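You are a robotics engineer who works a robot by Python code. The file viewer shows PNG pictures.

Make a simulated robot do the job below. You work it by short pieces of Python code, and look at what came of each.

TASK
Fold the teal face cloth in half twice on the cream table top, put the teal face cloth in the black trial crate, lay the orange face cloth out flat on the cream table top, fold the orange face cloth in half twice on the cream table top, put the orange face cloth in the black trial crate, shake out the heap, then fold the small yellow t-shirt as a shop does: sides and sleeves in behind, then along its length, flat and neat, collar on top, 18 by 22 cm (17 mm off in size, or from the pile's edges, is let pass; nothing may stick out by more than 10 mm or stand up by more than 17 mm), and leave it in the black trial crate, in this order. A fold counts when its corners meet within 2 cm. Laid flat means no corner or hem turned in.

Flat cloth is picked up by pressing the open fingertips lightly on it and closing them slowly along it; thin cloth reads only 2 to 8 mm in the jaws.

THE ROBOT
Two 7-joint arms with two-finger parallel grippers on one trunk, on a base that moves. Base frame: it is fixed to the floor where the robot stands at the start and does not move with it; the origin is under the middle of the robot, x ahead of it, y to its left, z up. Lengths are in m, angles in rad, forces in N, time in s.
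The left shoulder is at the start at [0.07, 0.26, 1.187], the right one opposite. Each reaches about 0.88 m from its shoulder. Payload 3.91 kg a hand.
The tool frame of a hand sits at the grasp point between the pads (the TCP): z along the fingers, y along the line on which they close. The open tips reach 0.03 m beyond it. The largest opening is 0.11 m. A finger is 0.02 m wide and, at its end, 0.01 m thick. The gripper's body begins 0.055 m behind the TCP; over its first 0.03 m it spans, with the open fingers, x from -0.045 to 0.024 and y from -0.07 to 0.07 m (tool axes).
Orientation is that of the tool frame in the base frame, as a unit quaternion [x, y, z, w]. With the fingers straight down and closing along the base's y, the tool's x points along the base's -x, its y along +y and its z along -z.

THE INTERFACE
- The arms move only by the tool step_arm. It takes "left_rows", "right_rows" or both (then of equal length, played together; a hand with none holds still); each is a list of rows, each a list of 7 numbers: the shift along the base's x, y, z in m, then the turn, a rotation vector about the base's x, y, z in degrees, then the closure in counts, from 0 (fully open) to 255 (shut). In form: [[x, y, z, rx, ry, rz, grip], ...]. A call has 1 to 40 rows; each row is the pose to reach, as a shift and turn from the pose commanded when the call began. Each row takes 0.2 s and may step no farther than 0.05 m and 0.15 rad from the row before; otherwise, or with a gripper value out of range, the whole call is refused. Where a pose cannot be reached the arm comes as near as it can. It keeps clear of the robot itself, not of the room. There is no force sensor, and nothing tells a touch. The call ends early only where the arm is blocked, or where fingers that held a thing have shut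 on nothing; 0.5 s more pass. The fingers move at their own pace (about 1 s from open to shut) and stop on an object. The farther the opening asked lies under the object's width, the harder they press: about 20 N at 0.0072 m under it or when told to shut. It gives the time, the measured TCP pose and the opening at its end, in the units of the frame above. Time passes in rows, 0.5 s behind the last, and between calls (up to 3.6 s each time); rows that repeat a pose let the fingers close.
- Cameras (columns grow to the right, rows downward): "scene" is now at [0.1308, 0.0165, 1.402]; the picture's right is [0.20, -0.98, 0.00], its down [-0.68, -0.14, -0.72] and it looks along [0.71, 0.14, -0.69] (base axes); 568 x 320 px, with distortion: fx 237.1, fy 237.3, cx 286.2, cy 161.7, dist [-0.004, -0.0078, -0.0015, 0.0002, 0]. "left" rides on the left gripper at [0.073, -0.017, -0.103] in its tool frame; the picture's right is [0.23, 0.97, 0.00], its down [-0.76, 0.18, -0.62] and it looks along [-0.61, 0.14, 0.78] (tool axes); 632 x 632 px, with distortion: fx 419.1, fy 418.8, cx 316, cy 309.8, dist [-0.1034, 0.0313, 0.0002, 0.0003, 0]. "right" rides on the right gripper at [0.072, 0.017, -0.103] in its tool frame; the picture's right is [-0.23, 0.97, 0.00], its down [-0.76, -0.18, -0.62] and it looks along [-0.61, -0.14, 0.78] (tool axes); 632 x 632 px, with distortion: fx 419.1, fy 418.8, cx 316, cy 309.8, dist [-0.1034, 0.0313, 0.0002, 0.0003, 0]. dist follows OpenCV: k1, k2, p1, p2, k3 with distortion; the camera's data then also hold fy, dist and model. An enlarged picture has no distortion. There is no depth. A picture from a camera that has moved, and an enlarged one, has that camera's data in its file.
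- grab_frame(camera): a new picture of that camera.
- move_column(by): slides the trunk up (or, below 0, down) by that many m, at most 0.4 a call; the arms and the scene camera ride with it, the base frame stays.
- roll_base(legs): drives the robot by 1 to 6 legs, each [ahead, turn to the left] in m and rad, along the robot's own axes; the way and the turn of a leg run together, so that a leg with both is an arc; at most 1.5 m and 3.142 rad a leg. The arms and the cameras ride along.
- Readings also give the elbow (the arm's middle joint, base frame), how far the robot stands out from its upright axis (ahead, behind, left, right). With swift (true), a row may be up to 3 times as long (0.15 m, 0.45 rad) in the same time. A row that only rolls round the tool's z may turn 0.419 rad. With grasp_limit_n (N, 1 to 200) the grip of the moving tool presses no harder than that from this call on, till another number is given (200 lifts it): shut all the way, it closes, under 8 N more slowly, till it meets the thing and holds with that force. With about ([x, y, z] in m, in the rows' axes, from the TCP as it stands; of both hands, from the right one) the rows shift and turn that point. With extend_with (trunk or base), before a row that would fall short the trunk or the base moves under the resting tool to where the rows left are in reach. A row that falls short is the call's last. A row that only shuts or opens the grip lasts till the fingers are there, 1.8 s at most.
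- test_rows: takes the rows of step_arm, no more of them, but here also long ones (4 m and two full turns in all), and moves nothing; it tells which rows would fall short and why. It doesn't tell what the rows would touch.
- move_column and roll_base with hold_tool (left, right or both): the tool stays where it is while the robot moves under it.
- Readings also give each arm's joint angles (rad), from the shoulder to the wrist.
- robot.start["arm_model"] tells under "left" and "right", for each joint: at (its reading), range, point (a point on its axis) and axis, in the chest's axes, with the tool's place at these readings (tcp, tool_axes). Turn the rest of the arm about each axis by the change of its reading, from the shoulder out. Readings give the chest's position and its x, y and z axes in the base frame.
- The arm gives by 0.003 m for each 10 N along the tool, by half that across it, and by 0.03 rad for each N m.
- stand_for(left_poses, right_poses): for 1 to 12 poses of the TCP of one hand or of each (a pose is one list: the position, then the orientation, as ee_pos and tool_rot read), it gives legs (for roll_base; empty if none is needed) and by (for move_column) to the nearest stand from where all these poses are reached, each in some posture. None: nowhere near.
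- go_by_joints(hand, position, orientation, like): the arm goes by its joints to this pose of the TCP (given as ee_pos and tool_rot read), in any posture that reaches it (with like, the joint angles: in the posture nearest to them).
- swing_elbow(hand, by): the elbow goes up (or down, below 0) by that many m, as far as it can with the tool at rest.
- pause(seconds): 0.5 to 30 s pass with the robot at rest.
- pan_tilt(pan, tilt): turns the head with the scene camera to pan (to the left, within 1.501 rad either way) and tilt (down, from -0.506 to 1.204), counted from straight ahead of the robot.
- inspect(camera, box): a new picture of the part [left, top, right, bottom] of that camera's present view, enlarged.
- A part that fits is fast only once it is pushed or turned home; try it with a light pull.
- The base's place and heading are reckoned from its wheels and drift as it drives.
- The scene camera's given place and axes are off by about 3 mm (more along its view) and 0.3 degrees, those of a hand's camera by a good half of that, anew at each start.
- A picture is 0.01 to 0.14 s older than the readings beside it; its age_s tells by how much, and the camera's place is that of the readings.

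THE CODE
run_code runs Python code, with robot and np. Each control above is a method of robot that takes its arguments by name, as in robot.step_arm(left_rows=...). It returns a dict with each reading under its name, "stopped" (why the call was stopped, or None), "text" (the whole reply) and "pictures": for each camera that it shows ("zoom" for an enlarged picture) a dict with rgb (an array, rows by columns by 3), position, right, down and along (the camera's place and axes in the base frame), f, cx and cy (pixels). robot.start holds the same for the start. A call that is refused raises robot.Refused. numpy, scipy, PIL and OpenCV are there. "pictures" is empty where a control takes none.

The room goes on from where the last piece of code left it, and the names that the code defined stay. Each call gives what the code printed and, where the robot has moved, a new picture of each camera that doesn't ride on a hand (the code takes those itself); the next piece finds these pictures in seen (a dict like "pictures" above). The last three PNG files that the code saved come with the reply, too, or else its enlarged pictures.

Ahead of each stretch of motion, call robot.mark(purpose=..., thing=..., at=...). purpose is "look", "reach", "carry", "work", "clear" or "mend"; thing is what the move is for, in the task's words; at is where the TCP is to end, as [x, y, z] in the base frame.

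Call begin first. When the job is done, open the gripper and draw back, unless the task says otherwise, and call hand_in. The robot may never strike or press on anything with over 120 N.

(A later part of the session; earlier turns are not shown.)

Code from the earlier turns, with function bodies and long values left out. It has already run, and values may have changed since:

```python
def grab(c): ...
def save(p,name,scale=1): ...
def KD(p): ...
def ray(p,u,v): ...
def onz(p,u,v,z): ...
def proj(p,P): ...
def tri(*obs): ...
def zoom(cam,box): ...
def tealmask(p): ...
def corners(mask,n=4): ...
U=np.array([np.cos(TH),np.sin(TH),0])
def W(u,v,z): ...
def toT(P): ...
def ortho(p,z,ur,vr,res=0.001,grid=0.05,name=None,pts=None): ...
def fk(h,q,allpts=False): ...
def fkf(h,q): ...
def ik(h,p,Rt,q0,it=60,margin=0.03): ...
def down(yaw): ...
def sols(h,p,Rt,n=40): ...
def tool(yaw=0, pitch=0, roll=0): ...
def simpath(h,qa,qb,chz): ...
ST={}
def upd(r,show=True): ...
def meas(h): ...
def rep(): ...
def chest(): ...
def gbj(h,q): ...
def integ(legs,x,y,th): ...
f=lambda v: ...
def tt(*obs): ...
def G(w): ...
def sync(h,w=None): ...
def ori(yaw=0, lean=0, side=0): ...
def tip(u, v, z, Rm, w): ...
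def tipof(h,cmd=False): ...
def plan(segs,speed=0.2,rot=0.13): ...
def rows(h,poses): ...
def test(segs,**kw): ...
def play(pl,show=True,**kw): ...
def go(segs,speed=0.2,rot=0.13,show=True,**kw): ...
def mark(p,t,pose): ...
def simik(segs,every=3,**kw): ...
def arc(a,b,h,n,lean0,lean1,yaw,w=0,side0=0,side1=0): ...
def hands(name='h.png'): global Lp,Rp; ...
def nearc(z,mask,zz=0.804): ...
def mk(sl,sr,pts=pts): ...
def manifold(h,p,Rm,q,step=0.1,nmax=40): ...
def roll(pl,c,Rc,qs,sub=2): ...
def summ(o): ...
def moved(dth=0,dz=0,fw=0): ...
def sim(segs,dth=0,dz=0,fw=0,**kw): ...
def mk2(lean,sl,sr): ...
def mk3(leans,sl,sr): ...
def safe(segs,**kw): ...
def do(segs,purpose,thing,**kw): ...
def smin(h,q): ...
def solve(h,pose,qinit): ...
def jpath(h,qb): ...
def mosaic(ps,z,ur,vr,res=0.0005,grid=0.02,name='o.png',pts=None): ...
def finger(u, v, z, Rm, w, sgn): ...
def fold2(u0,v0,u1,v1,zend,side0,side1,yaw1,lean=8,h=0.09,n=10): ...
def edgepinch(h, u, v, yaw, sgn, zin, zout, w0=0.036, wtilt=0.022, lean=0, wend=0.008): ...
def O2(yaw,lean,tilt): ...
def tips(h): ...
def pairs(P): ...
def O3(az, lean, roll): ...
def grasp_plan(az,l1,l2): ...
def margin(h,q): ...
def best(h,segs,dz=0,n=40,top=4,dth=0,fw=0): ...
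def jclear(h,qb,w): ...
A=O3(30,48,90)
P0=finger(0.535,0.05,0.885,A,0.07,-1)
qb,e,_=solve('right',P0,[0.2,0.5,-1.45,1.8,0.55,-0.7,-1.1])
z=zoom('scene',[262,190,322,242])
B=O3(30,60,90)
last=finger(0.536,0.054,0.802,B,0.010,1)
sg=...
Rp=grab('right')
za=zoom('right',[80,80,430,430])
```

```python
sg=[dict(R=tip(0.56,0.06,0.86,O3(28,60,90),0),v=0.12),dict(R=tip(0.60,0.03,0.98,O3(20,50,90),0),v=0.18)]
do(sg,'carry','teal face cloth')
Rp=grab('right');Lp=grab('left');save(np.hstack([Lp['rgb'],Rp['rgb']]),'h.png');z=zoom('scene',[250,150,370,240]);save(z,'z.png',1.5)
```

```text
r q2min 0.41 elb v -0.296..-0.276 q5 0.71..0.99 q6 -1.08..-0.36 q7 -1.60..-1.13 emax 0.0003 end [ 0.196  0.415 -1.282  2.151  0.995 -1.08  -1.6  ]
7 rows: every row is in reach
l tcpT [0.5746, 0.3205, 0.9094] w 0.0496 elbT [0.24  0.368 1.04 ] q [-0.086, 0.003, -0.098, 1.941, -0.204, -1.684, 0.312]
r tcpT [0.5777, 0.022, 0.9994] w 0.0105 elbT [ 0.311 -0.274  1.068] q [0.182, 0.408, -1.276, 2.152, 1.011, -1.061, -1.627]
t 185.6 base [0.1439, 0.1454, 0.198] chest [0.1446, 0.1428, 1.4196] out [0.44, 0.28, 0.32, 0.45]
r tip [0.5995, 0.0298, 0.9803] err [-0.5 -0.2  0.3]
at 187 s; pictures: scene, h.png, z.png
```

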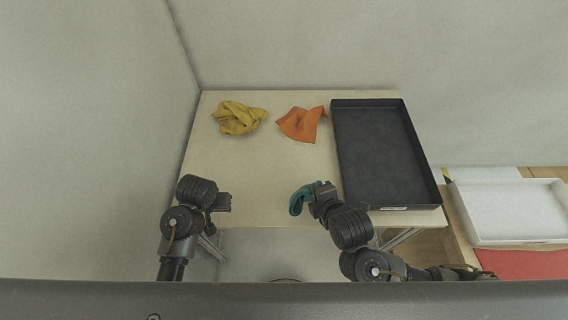

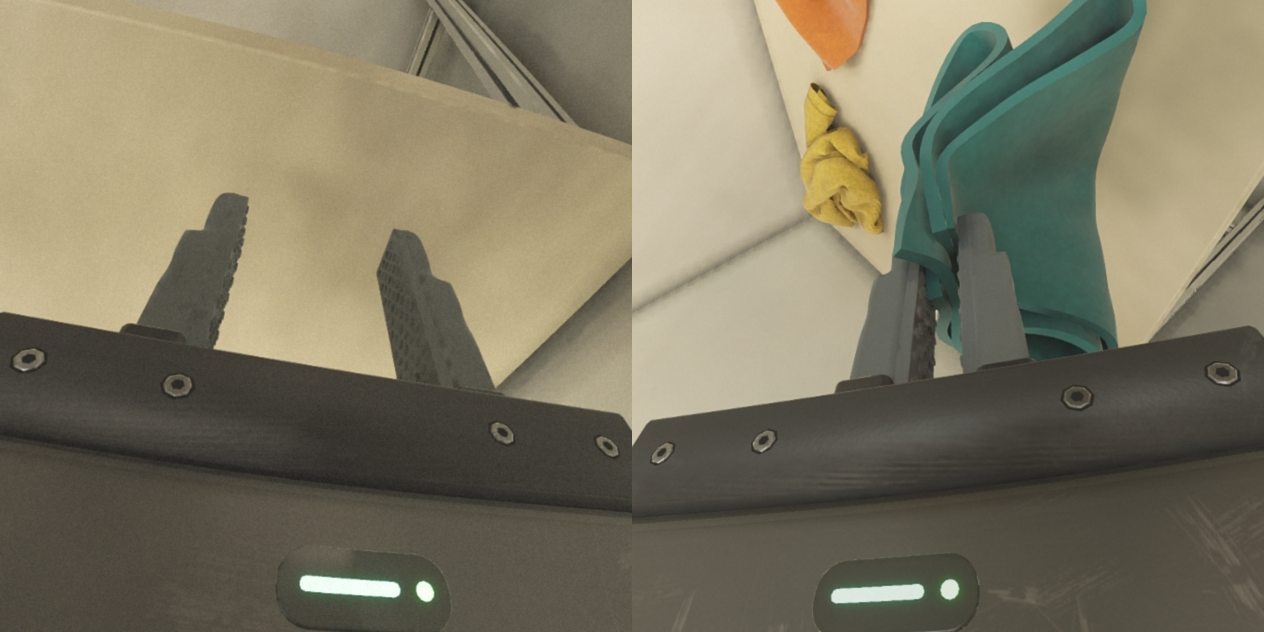

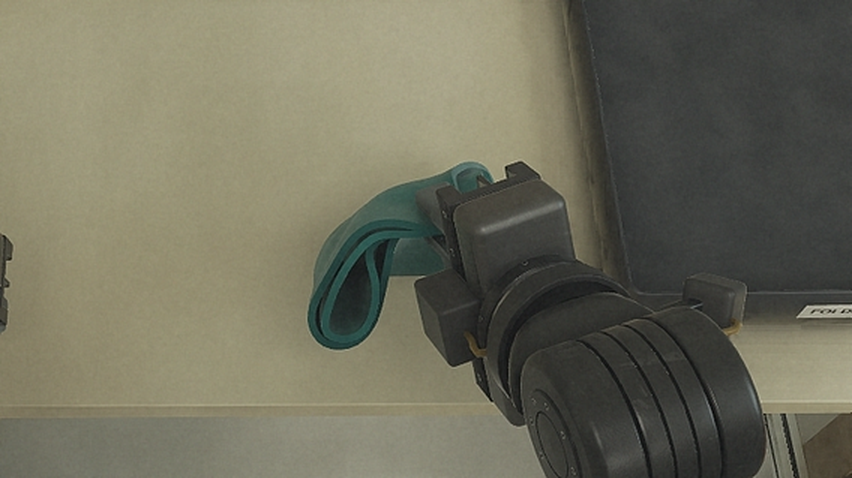

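```python
mark('carry','teal face cloth',np.array(ST['right_ee_pos'])+0.16*U)
upd(robot.roll_base(legs=[[0.16,0]]))
sync('left');sync('right')
def lay_plan():
    return [dict(R=tip(0.84,-0.08,1.03,O3(8,38,45),0)),dict(R=tip(0.93,-0.2,1.04,O3(-10,28,-25),0)),dict(R=tip(1.02,-0.31,1.0,O3(-27,22,-90),0))]
sg=lay_plan();simik(sg,every=3)
sg2=[dict(R=tip(1.04,-0.33,0.955,O3(-27,24,-90),0)),dict(R=tip(1.0,-0.30,0.89,O3(-27,35,-90),0)),dict(R=tip(0.97,-0.275,0.83,O3(-27,45,-90),0))]
safe(sg+sg2)
```

```text
l tcpT [0.73, 0.3196, 0.9088] w 0.0496 elbT [0.394 0.367 1.04 ] q [-0.086, 0.003, -0.099, 1.941, -0.204, -1.684, 0.312]
r tcpT [0.7341, 0.0211, 0.9986] w 0.0105 elbT [ 0.466 -0.275  1.068] q [0.185, 0.408, -1.274, 2.152, 1.005, -1.07, -1.621]
t 188.9 base [0.2941, 0.173, 0.195] chest [0.2982, 0.173, 1.4195] out [0.44, 0.28, 0.32, 0.45]
r 1 q [ 0.191  0.405 -1.229  2.165  1.031 -1.124 -1.562] elb [ 0.148 -0.382 -0.351] elbT v -0.274 e 0.0001
r 4 q [ 0.224  0.382 -1.078  2.183  1.114 -1.306 -1.404] elb [ 0.165 -0.376 -0.349] elbT v -0.268 e 0.0001
r 7 q [ 0.317  0.38  -0.964  2.158  1.225 -1.52  -1.238] elb [ 0.199 -0.377 -0.337] elbT v -0.269 e 0.0002
r 10 q [ 0.39   0.394 -0.91   2.092  1.299 -1.623 -0.985] elb [ 0.224 -0.383 -0.325] elbT v -0.275 e 0.0002
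r 13 q [ 0.454  0.405 -0.883  2.006  1.367 -1.686 -0.711] elb [ 0.244 -0.387 -0.312] elbT v -0.280 e 0.0001
r 16 q [ 0.517  0.401 -0.83   1.892  1.435 -1.764 -0.477] elb [ 0.265 -0.387 -0.3  ] elbT v -0.279 e 0.0000
r 19 q [ 0.558  0.367 -0.709  1.759  1.436 -1.827 -0.256] elb [ 0.281 -0.377 -0.293] elbT v -0.270 e 0.0001
r 22 q [ 0.58   0.284 -0.541  1.597  1.436 -1.778 -0.074] elb [ 0.293 -0.351 -0.293] elbT v -0.244 e 0.0001
r 25 q [ 0.625  0.145 -0.29   1.402  1.429 -1.623  0.056] elb [ 0.314 -0.306 -0.287] elbT v -0.199 e 0.0002
r 28 q [ 0.726 -0.004  0.059  1.2    1.304 -1.377  0.26 ] elb [ 0.344 -0.261 -0.262] elbT v -0.154 e 0.0001
r 31 q [ 0.864 -0.042  0.324  0.965  1.142 -1.179  0.615] elb [ 0.377 -0.254 -0.223] elbT v -0.148 e 0.0000
   r q2min -0.28 elb v -0.280..-0.069 q5 0.28..1.44 q6 -1.84..-0.47 q7 -1.56..1.00 emax 0.0003 end [ 0.449 -0.276  0.711  1.101  0.279 -0.469  0.998]
38 rows: every row is in reach
at 189 s; pictures: scene
```

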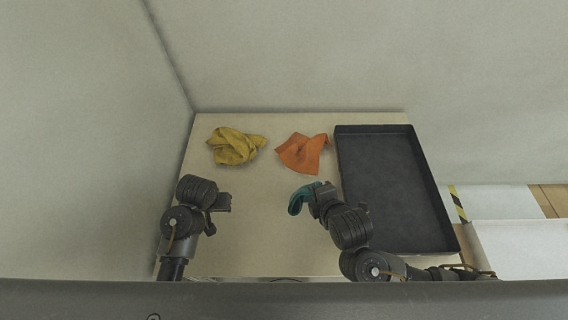

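```python
Sc=zoom('scene',[320,115,470,265]);mosaic([Sc],0.86,(0.55,1.17),(-0.47,-0.05),res=0.0007,grid=0.05)
do(sg,'carry','teal face cloth')
Rp=grab('right');save(Rp,'h.png');z=zoom('scene',[320,105,440,195]);save(z,'z.png',1.5)
```

```text
r q2min -0.04 elb v -0.280..-0.146 q5 1.03..1.44 q6 -1.84..-1.12 q7 -1.56..0.62 emax 0.0003 end [ 0.864 -0.042  0.324  0.965  1.142 -1.179  0.615]
31 rows: every row is in reach
l tcpT [0.7284, 0.3195, 0.9094] w 0.0496 elbT [0.394 0.367 1.04 ] q [-0.087, 0.003, -0.099, 1.941, -0.204, -1.682, 0.312]
r tcpT [1.0079, -0.3047, 1.028] w 0.0102 elbT [ 0.691 -0.159  1.186] q [0.829, -0.007, 0.23, 0.984, 1.087, -1.262, 0.73]
t 198.0 base [0.2939, 0.1729, 0.195] chest [0.2958, 0.1724, 1.4197] out [0.73, 0.28, 0.32, 0.45]
r tip [1.0178, -0.3098, 1.0001] err [-2.2  0.2  0.1]
at 199 s; pictures: scene, o.png, h.png, z.png
```

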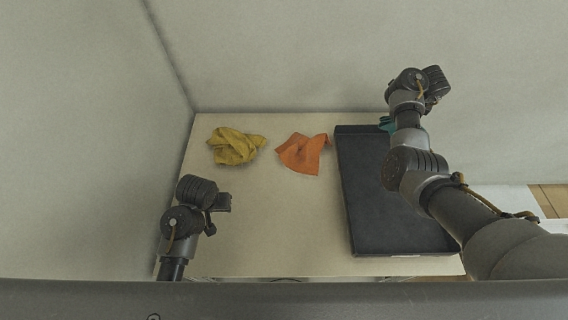

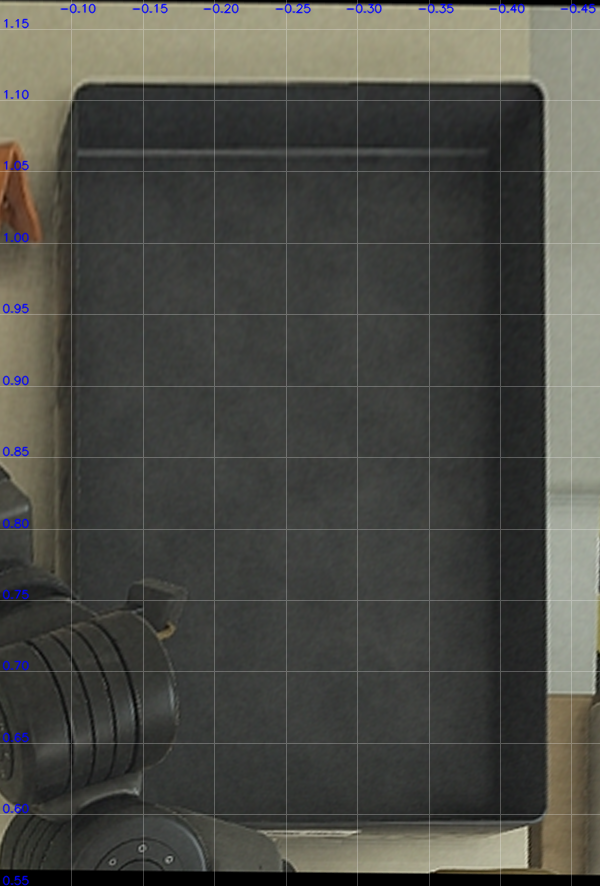

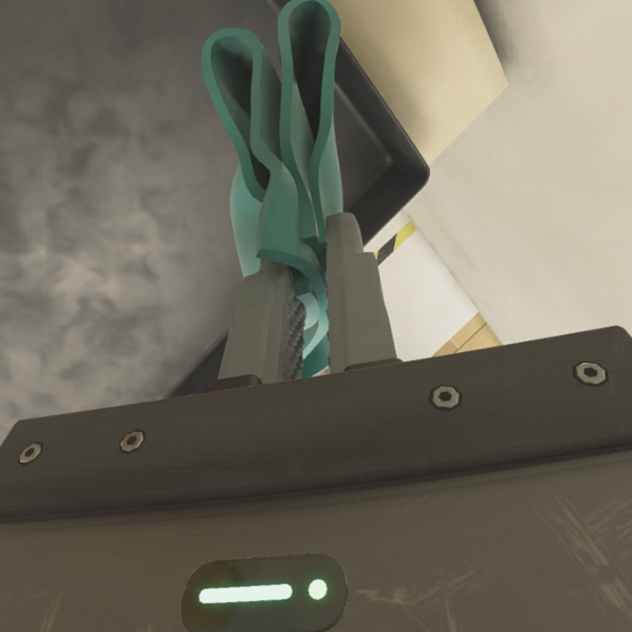

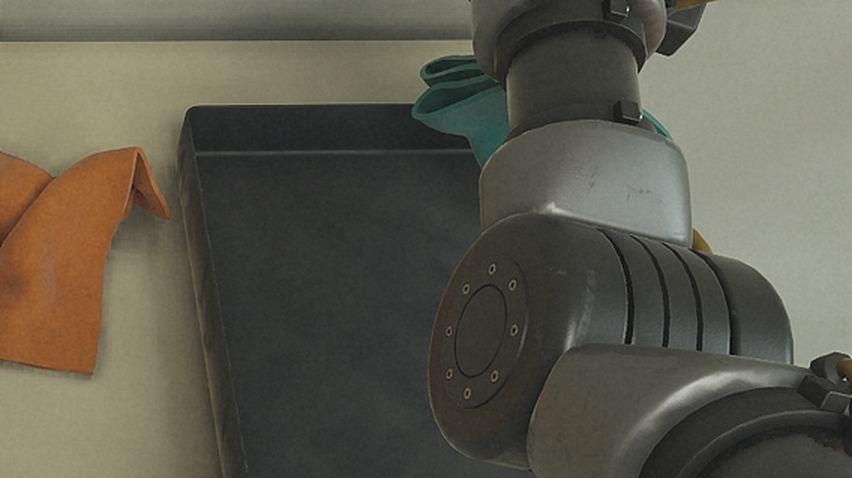

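```python
sync('right')
sg2=[dict(R=tip(1.04,-0.33,0.965,O3(-27,26,-90),0)),dict(R=tip(0.995,-0.297,0.92,O3(-27,34,-90),0)),dict(R=tip(0.965,-0.275,0.87,O3(-27,41,-90),0)),dict(R=tip(0.955,-0.268,0.835,O3(-27,45,-90),0))]
do(sg2,'carry','teal face cloth',speed=0.13)
Rp=grab('right');save(Rp,'h.png');z=zoom('scene',[320,105,440,195]);save(z,'z.png',1.5)
```

```text
r q2min -0.27 elb v -0.157..-0.067 q5 0.31..0.93 q6 -1.15..-0.52 q7 0.81..1.07 emax 0.0001 end [ 0.38  -0.274  0.605  1.18   0.308 -0.517  1.069]
10 rows: every row is in reach
l tcpT [0.7283, 0.3195, 0.9095] w 0.0496 elbT [0.394 0.367 1.04 ] q [-0.087, 0.003, -0.099, 1.941, -0.204, -1.684, 0.312]
r tcpT [0.936, -0.2584, 0.8563] w 0.0102 elbT [ 0.532 -0.115  1.069] q [0.298, -0.124, 0.272, 1.171, 0.374, -0.597, 1.386]
t 203.2 base [0.2939, 0.1729, 0.195] chest [0.2956, 0.1725, 1.4196] out [0.65, 0.28, 0.32, 0.39]
r tip [0.9548, -0.2681, 0.835] err [-0.2 -0.1  0. ]
at 203 s; pictures: scene, h.png, z.png
```

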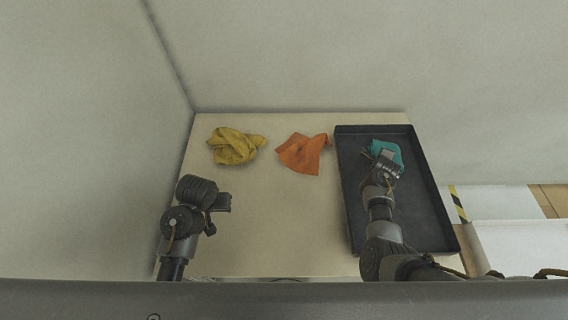

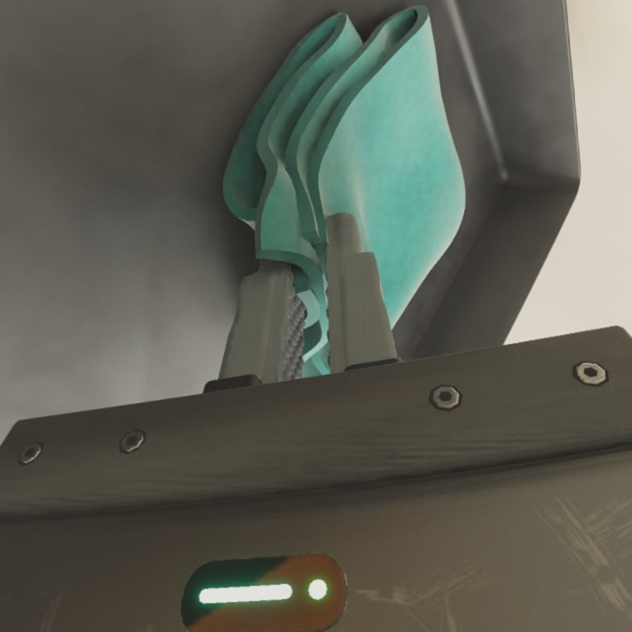

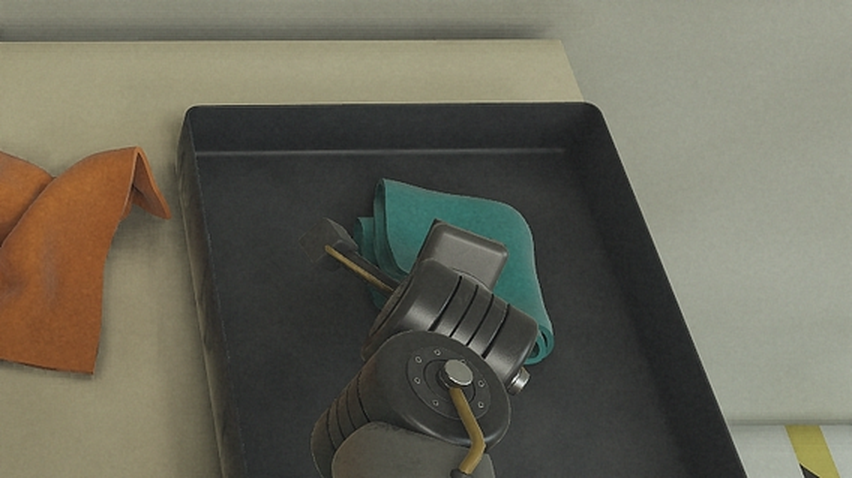

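```python
z=zoom('scene',[355,128,425,182]);mosaic([z],0.815,(0.90,1.13),(-0.44,-0.20),res=0.0004,grid=0.02);za=zoom('right',[180,0,480,300]);save(za,'za.png')
```

```text
at 203 s; pictures: o.png, za.png
```

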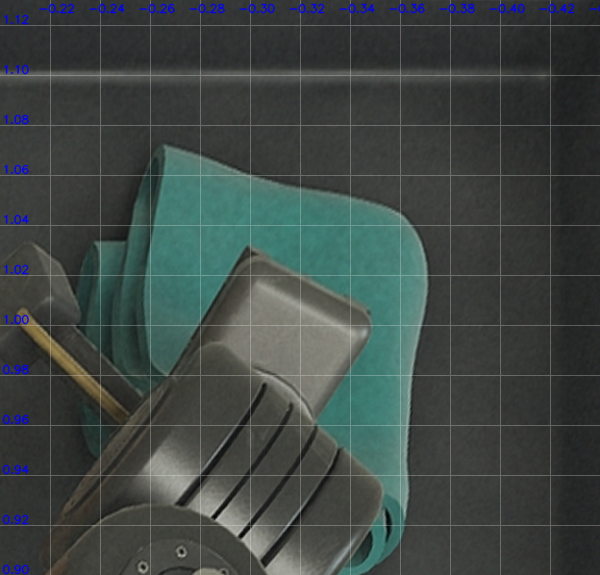

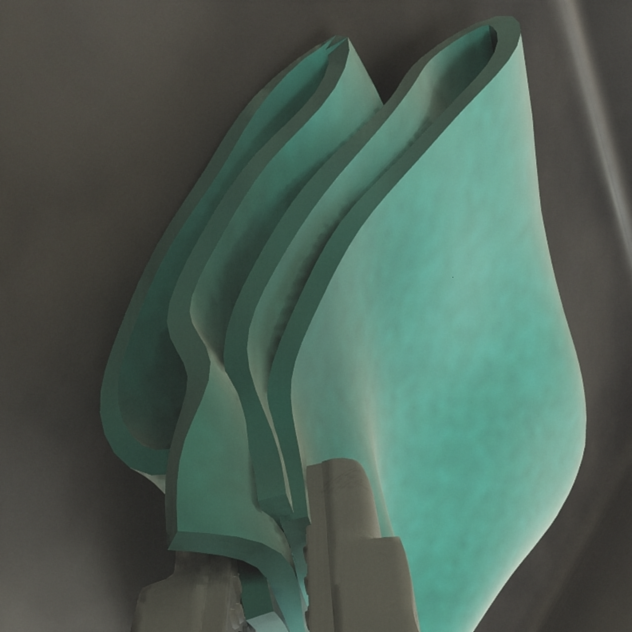

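```python
sg=[dict(R=tip(0.93,-0.25,0.90,O3(-27,45,-90),0)),dict(R=tip(0.875,-0.215,0.885,O3(-27,48,-90),0)),dict(R=tip(0.83,-0.19,0.84,O3(-27,50,-90),0))]
do(sg,'mend','teal face cloth',speed=0.13)
Rp=grab('right');save(Rp,'h.png');z=zoom('scene',[330,140,420,210]);mosaic([z],0.815,(0.76,1.02),(-0.38,-0.12),res=0.0004,grid=0.02)
```

```text
r q2min -0.27 elb v -0.106..-0.052 q5 0.41..0.55 q6 -0.80..-0.49 q7 1.24..1.34 emax 0.0001 end [-0.092 -0.274  0.113  1.584  0.47  -0.493  1.334]
9 rows: every row is in reach
l tcpT [0.7286, 0.3194, 0.9094] w 0.0496 elbT [0.394 0.367 1.04 ] q [-0.087, 0.003, -0.099, 1.941, -0.204, -1.684, 0.312]
r tcpT [0.8098, -0.1797, 0.8597] w 0.0102 elbT [ 0.386 -0.087  1.046] q [-0.099, -0.168, -0.044, 1.576, 0.576, -0.536, 1.445]
t 205.7 base [0.294, 0.1729, 0.195] chest [0.2961, 0.1724, 1.4196] out [0.52, 0.28, 0.32, 0.33]
r tip [0.8303, -0.1902, 0.8404] err [ 0.3 -0.2  0.4]
at 206 s; pictures: scene, h.png, o.png
```

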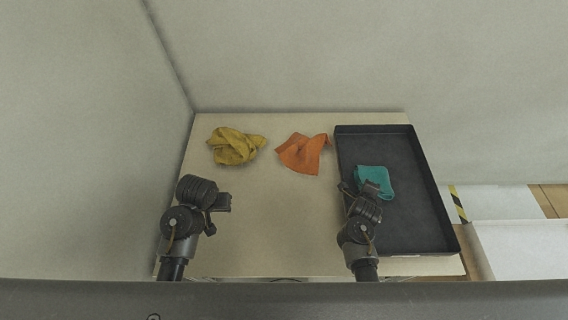

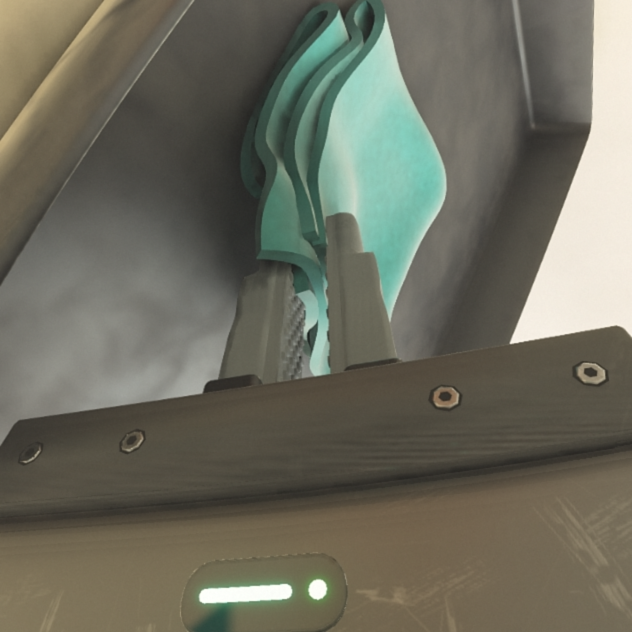

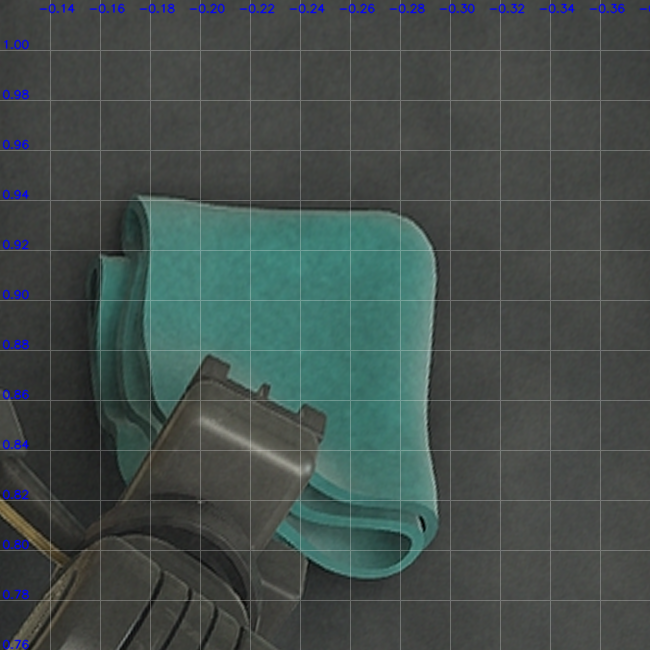

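```python
z=zoom('scene',[345,158,405,205]);save(z,'z.png',1.8);za=zoom('right',[200,0,480,280]);save(za,'za.png',1.3)
```

```text
at 206 s; pictures: z.png, za.png
```

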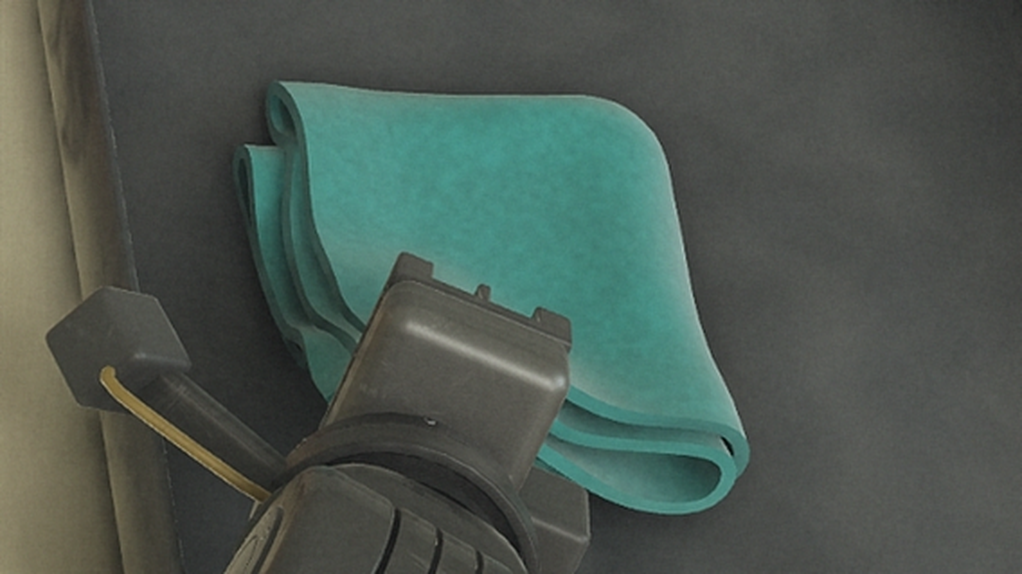

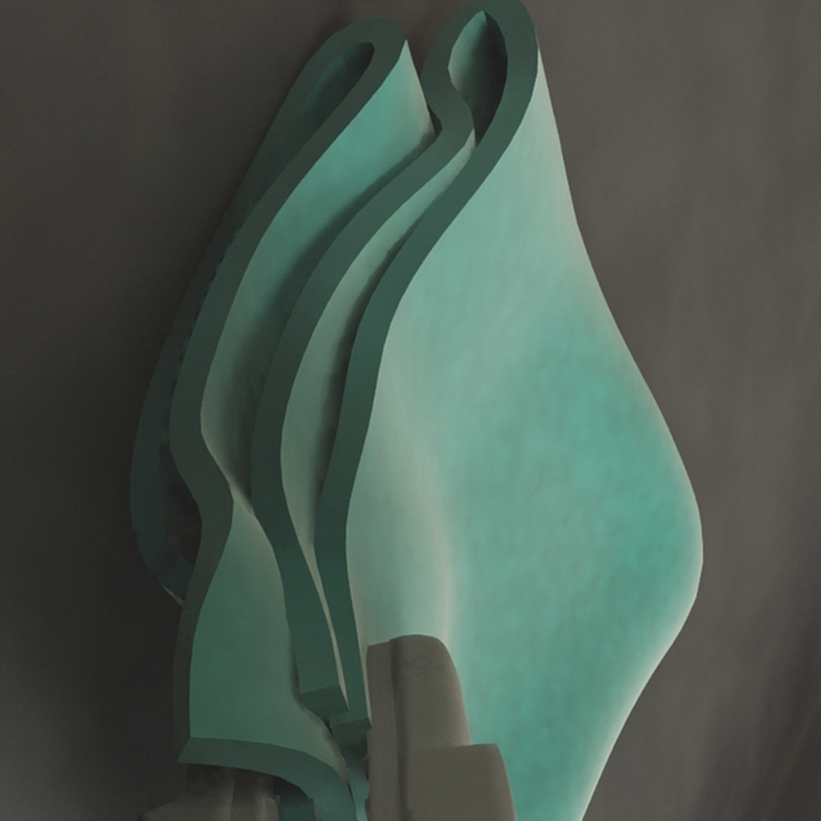

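```python
import inspect as _i
rep()
s=grab('scene'); save(s,'s.png',2)
hands()
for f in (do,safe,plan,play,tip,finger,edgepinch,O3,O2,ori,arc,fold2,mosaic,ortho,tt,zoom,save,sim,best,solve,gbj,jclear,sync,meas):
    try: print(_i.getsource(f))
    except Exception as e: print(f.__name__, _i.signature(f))
```

```text
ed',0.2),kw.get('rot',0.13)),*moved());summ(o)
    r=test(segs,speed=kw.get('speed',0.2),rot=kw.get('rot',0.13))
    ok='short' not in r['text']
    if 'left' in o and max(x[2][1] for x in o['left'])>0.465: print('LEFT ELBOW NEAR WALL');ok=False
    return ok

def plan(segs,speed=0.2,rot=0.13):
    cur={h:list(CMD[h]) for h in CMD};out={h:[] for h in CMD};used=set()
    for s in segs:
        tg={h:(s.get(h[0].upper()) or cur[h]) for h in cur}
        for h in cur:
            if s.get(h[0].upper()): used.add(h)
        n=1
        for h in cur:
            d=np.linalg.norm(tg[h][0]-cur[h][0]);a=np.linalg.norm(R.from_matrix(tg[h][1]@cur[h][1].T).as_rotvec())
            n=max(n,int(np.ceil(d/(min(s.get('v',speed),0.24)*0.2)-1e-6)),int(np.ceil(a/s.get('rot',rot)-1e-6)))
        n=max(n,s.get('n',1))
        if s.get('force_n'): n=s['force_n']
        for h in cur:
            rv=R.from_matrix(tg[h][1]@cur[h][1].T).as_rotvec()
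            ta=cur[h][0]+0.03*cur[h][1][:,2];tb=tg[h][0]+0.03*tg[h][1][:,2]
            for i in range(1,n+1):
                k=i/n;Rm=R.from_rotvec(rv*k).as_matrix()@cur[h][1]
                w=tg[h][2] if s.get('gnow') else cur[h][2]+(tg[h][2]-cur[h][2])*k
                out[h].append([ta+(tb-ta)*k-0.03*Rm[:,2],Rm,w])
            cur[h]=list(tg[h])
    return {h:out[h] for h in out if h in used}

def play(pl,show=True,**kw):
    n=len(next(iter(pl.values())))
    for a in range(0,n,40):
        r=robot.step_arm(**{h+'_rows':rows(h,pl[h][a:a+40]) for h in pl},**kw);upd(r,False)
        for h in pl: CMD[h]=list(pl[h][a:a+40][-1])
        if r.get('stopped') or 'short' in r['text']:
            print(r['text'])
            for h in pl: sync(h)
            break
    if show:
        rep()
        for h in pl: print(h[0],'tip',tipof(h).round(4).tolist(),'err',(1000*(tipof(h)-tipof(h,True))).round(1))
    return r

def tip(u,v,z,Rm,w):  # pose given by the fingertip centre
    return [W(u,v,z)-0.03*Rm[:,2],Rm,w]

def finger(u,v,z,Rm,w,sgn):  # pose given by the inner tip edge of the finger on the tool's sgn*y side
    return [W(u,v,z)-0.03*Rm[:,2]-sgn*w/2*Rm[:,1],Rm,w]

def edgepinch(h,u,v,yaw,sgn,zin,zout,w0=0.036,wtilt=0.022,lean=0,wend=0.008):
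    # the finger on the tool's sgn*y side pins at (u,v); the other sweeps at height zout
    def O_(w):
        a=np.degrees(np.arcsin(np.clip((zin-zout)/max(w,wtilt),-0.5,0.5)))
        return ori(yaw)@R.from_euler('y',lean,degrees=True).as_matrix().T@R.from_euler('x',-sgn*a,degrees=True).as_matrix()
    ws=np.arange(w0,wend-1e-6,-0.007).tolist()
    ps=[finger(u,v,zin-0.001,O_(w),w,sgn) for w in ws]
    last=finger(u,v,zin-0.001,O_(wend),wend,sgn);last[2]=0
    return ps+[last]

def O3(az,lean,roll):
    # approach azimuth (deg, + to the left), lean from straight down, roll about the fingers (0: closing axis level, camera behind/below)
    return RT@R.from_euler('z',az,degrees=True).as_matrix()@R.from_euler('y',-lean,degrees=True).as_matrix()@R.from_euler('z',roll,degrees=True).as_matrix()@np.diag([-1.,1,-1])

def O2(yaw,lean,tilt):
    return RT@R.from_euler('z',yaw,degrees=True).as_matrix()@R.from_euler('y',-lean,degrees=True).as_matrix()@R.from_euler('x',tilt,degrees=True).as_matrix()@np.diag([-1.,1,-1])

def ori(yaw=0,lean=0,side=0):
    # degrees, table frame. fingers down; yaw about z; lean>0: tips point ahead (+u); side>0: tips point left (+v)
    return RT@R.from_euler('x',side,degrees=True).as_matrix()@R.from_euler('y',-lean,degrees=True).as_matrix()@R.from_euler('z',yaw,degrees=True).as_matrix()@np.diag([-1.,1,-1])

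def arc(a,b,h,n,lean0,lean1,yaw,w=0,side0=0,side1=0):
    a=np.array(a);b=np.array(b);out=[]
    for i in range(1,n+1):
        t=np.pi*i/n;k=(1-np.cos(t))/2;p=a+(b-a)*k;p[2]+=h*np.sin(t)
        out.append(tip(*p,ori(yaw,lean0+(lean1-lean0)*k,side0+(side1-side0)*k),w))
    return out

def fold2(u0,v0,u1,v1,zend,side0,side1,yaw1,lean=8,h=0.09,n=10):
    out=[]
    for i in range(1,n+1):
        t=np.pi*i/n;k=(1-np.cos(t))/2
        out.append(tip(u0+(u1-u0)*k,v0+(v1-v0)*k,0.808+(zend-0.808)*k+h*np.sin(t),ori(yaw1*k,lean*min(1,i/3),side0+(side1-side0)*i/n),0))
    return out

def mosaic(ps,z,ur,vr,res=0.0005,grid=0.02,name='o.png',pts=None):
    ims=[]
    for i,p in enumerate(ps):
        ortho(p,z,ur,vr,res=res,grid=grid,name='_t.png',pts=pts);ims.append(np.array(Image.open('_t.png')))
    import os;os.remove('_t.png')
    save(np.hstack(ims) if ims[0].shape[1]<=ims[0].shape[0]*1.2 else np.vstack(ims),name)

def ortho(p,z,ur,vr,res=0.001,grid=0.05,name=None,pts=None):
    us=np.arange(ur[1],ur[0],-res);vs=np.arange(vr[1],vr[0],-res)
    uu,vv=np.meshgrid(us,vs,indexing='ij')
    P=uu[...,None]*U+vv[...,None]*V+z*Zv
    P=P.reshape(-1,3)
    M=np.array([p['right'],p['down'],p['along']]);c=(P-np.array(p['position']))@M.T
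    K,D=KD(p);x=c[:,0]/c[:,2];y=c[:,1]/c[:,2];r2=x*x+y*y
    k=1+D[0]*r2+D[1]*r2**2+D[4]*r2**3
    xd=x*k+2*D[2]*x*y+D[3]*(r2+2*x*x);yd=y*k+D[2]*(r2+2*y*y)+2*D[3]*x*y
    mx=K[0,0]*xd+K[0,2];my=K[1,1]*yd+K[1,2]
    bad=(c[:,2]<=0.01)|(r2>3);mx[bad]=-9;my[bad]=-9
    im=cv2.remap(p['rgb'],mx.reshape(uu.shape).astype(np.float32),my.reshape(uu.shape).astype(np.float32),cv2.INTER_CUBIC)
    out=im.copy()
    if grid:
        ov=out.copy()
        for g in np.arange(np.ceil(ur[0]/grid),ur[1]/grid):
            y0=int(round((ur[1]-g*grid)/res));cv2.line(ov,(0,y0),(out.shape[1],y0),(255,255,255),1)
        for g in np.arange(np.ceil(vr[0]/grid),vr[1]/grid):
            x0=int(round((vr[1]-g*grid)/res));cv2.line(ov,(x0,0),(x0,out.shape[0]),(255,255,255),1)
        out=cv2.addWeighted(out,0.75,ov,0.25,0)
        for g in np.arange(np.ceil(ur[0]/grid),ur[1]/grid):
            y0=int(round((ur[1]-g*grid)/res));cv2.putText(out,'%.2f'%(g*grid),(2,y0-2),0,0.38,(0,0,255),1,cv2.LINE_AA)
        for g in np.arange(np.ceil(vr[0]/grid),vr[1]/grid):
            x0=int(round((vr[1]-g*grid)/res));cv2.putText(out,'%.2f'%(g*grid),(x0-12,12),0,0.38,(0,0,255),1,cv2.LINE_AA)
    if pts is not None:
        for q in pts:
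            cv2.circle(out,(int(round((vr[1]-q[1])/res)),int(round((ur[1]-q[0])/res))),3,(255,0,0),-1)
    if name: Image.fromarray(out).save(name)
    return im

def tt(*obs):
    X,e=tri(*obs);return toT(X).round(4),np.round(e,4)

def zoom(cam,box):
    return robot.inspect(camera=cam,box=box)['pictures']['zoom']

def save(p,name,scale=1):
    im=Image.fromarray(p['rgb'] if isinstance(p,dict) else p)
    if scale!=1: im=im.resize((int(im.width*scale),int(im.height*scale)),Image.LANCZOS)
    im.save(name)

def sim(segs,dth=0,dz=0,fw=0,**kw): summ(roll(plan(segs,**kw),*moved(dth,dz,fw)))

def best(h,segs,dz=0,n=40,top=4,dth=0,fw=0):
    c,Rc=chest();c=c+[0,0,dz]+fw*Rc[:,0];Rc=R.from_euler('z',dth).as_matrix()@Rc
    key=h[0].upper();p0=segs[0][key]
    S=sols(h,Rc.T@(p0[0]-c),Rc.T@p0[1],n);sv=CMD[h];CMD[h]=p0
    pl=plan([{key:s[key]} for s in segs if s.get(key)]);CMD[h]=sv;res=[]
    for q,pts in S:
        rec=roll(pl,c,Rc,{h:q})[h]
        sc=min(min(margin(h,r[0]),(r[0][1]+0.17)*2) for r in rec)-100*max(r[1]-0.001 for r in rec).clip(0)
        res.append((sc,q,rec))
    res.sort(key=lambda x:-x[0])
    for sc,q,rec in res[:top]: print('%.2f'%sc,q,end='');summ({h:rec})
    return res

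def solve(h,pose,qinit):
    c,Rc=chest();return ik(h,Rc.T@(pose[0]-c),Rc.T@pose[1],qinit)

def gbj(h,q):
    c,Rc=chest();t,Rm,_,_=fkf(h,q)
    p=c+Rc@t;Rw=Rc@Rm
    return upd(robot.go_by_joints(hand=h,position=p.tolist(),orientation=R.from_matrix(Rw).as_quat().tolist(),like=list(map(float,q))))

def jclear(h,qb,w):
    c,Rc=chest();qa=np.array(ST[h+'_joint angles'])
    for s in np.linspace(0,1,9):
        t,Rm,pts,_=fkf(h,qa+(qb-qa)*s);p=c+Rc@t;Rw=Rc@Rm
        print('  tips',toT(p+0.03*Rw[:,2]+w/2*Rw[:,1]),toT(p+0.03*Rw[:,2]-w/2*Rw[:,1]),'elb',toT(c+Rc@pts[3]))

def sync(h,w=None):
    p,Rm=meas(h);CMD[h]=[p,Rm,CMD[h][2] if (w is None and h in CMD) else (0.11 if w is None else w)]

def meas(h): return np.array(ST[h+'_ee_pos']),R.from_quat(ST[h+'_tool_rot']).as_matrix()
at 206 s; pictures: s.png, h.png
```

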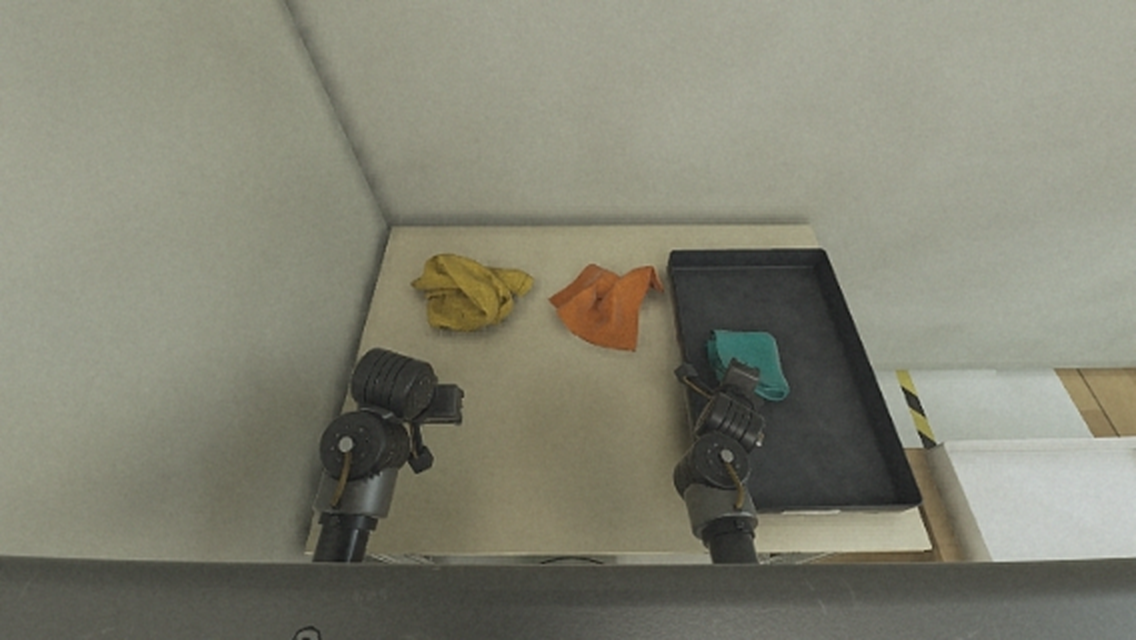

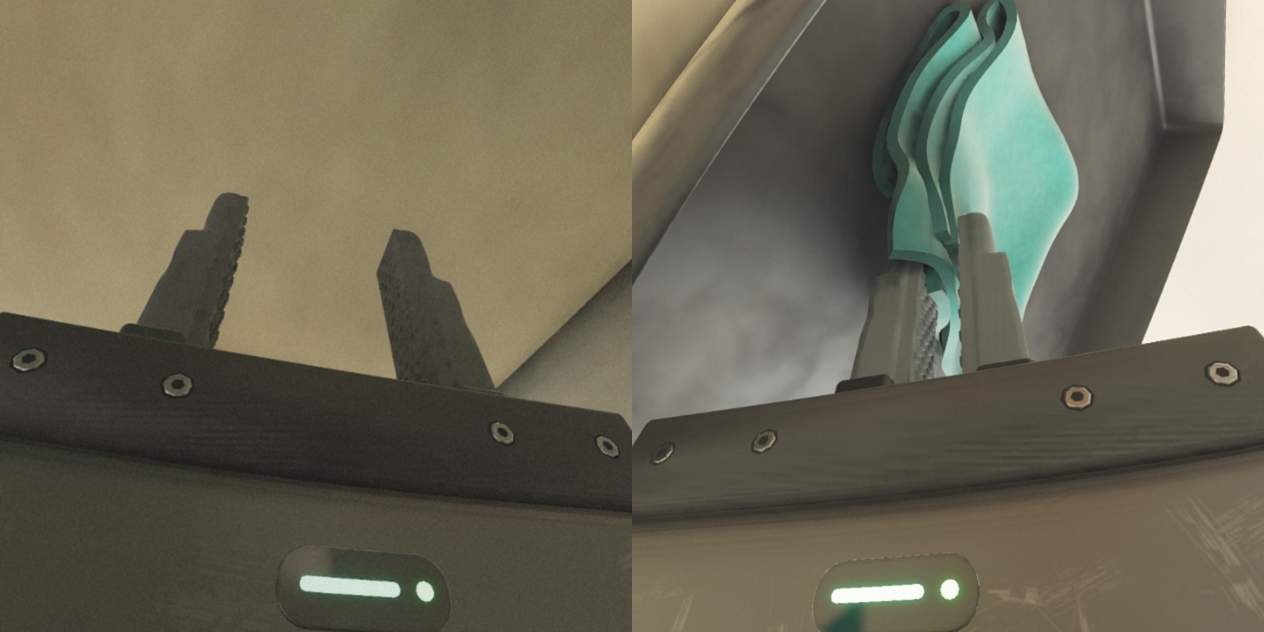

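```python
rep()
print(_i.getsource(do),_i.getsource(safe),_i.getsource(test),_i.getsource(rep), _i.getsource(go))
z1=zoom('scene',[340,145,420,215]); save(z1,'z1.png',1)
z2=zoom('right',[200,0,500,300]); save(z2,'z2.png',1)
print(z1['rgb'].shape)
```

```text
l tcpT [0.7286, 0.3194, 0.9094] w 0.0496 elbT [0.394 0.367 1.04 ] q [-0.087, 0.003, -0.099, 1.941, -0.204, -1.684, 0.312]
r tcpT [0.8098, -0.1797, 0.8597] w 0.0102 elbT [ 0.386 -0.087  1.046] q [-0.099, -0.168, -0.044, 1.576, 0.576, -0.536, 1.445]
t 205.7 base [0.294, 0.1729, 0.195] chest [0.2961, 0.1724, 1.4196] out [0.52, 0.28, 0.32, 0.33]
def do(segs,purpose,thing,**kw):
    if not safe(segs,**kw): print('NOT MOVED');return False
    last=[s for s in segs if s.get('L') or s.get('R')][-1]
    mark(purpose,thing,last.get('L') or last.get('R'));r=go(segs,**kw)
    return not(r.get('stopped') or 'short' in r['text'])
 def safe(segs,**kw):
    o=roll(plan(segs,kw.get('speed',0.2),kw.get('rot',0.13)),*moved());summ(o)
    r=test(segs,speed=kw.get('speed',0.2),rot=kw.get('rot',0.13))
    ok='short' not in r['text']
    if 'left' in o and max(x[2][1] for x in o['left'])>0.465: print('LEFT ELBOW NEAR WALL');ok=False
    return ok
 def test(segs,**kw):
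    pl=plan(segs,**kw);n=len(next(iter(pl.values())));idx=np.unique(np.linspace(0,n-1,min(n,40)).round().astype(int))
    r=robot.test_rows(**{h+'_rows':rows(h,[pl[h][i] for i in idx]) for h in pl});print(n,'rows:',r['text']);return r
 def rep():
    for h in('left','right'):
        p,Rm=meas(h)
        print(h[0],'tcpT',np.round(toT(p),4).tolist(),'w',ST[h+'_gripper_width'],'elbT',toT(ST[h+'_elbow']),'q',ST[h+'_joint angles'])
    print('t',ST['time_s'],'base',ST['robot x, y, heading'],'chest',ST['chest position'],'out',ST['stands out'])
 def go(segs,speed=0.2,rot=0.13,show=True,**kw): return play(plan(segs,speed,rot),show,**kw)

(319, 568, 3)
at 206 s; pictures: z1.png, z2.png
```

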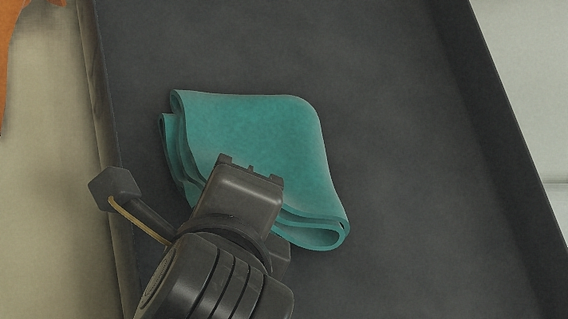

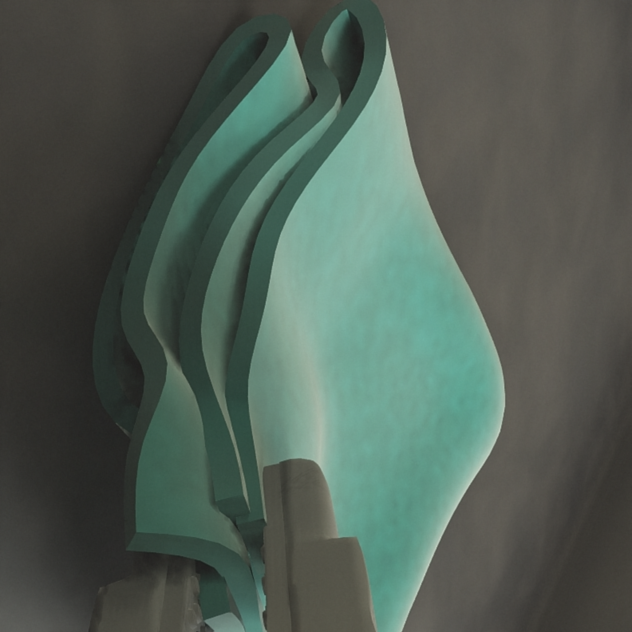

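```python
Ro=O3(-27,50,-90)
ok=do([dict(R=tip(0.828,-0.189,0.824,Ro,0),v=0.08),dict(R=tip(0.88,-0.222,0.821,Ro,0),v=0.1)],'carry','teal face cloth')
z1=zoom('scene',[350,130,430,200]); save(z1,'z1.png',1.5)
hands()
```

```text
r q2min -0.16 elb v -0.113..-0.089 q5 0.47..0.56 q6 -0.51..-0.49 q7 1.47..1.54 emax 0.0002 end [ 0.039 -0.105  0.017  1.372  0.475 -0.506  1.543]
6 rows: every row is in reach
l tcpT [0.7283, 0.3195, 0.9095] w 0.0496 elbT [0.394 0.367 1.04 ] q [-0.087, 0.003, -0.099, 1.941, -0.204, -1.684, 0.312]
r tcpT [0.8595, -0.2115, 0.841] w 0.0102 elbT [ 0.439 -0.109  1.045] q [0.04, -0.115, 0.03, 1.374, 0.475, -0.501, 1.531]
t 207.3 base [0.2939, 0.1729, 0.195] chest [0.2955, 0.1726, 1.4196] out [0.57, 0.28, 0.32, 0.34]
r tip [0.88, -0.222, 0.8217] err [-0.  -0.   0.7]
at 207 s; pictures: scene, z1.png, h.png
```

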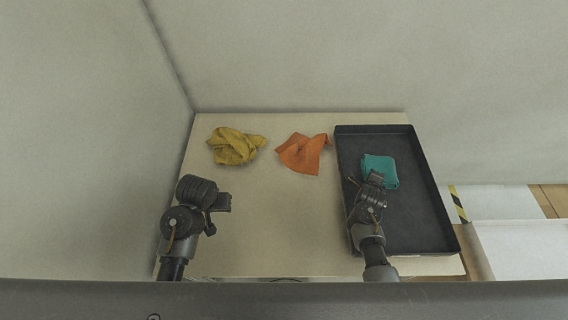

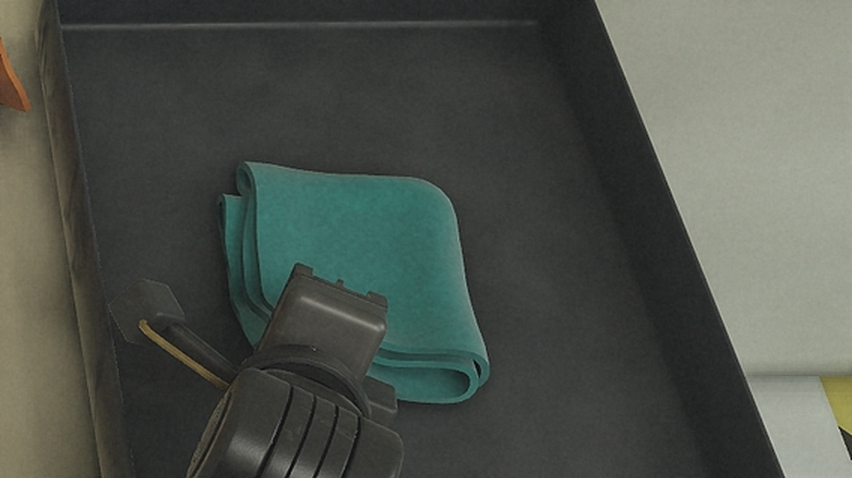

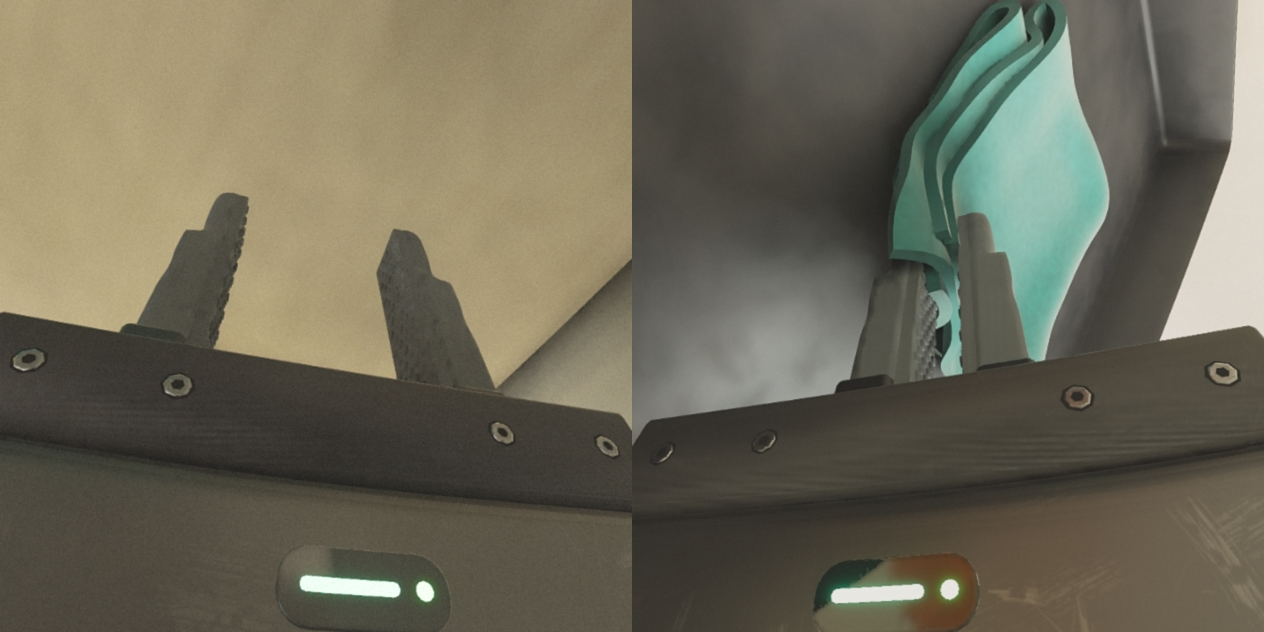

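```python
mosaic([z1,z1],0.825,(0.82,1.13),(-0.45,-0.10),res=0.0005)
ortho(z1,0.825,(0.82,1.13),(-0.45,-0.10),res=0.0004,grid=0.02,name='o.png');
s=zoom('scene',[325,110,435,172]); save(s,'z1.png',2)
for nm,px in dict(a=(93,42),).items(): pass
```

```text
at 207 s; pictures: o.png, z1.png
```

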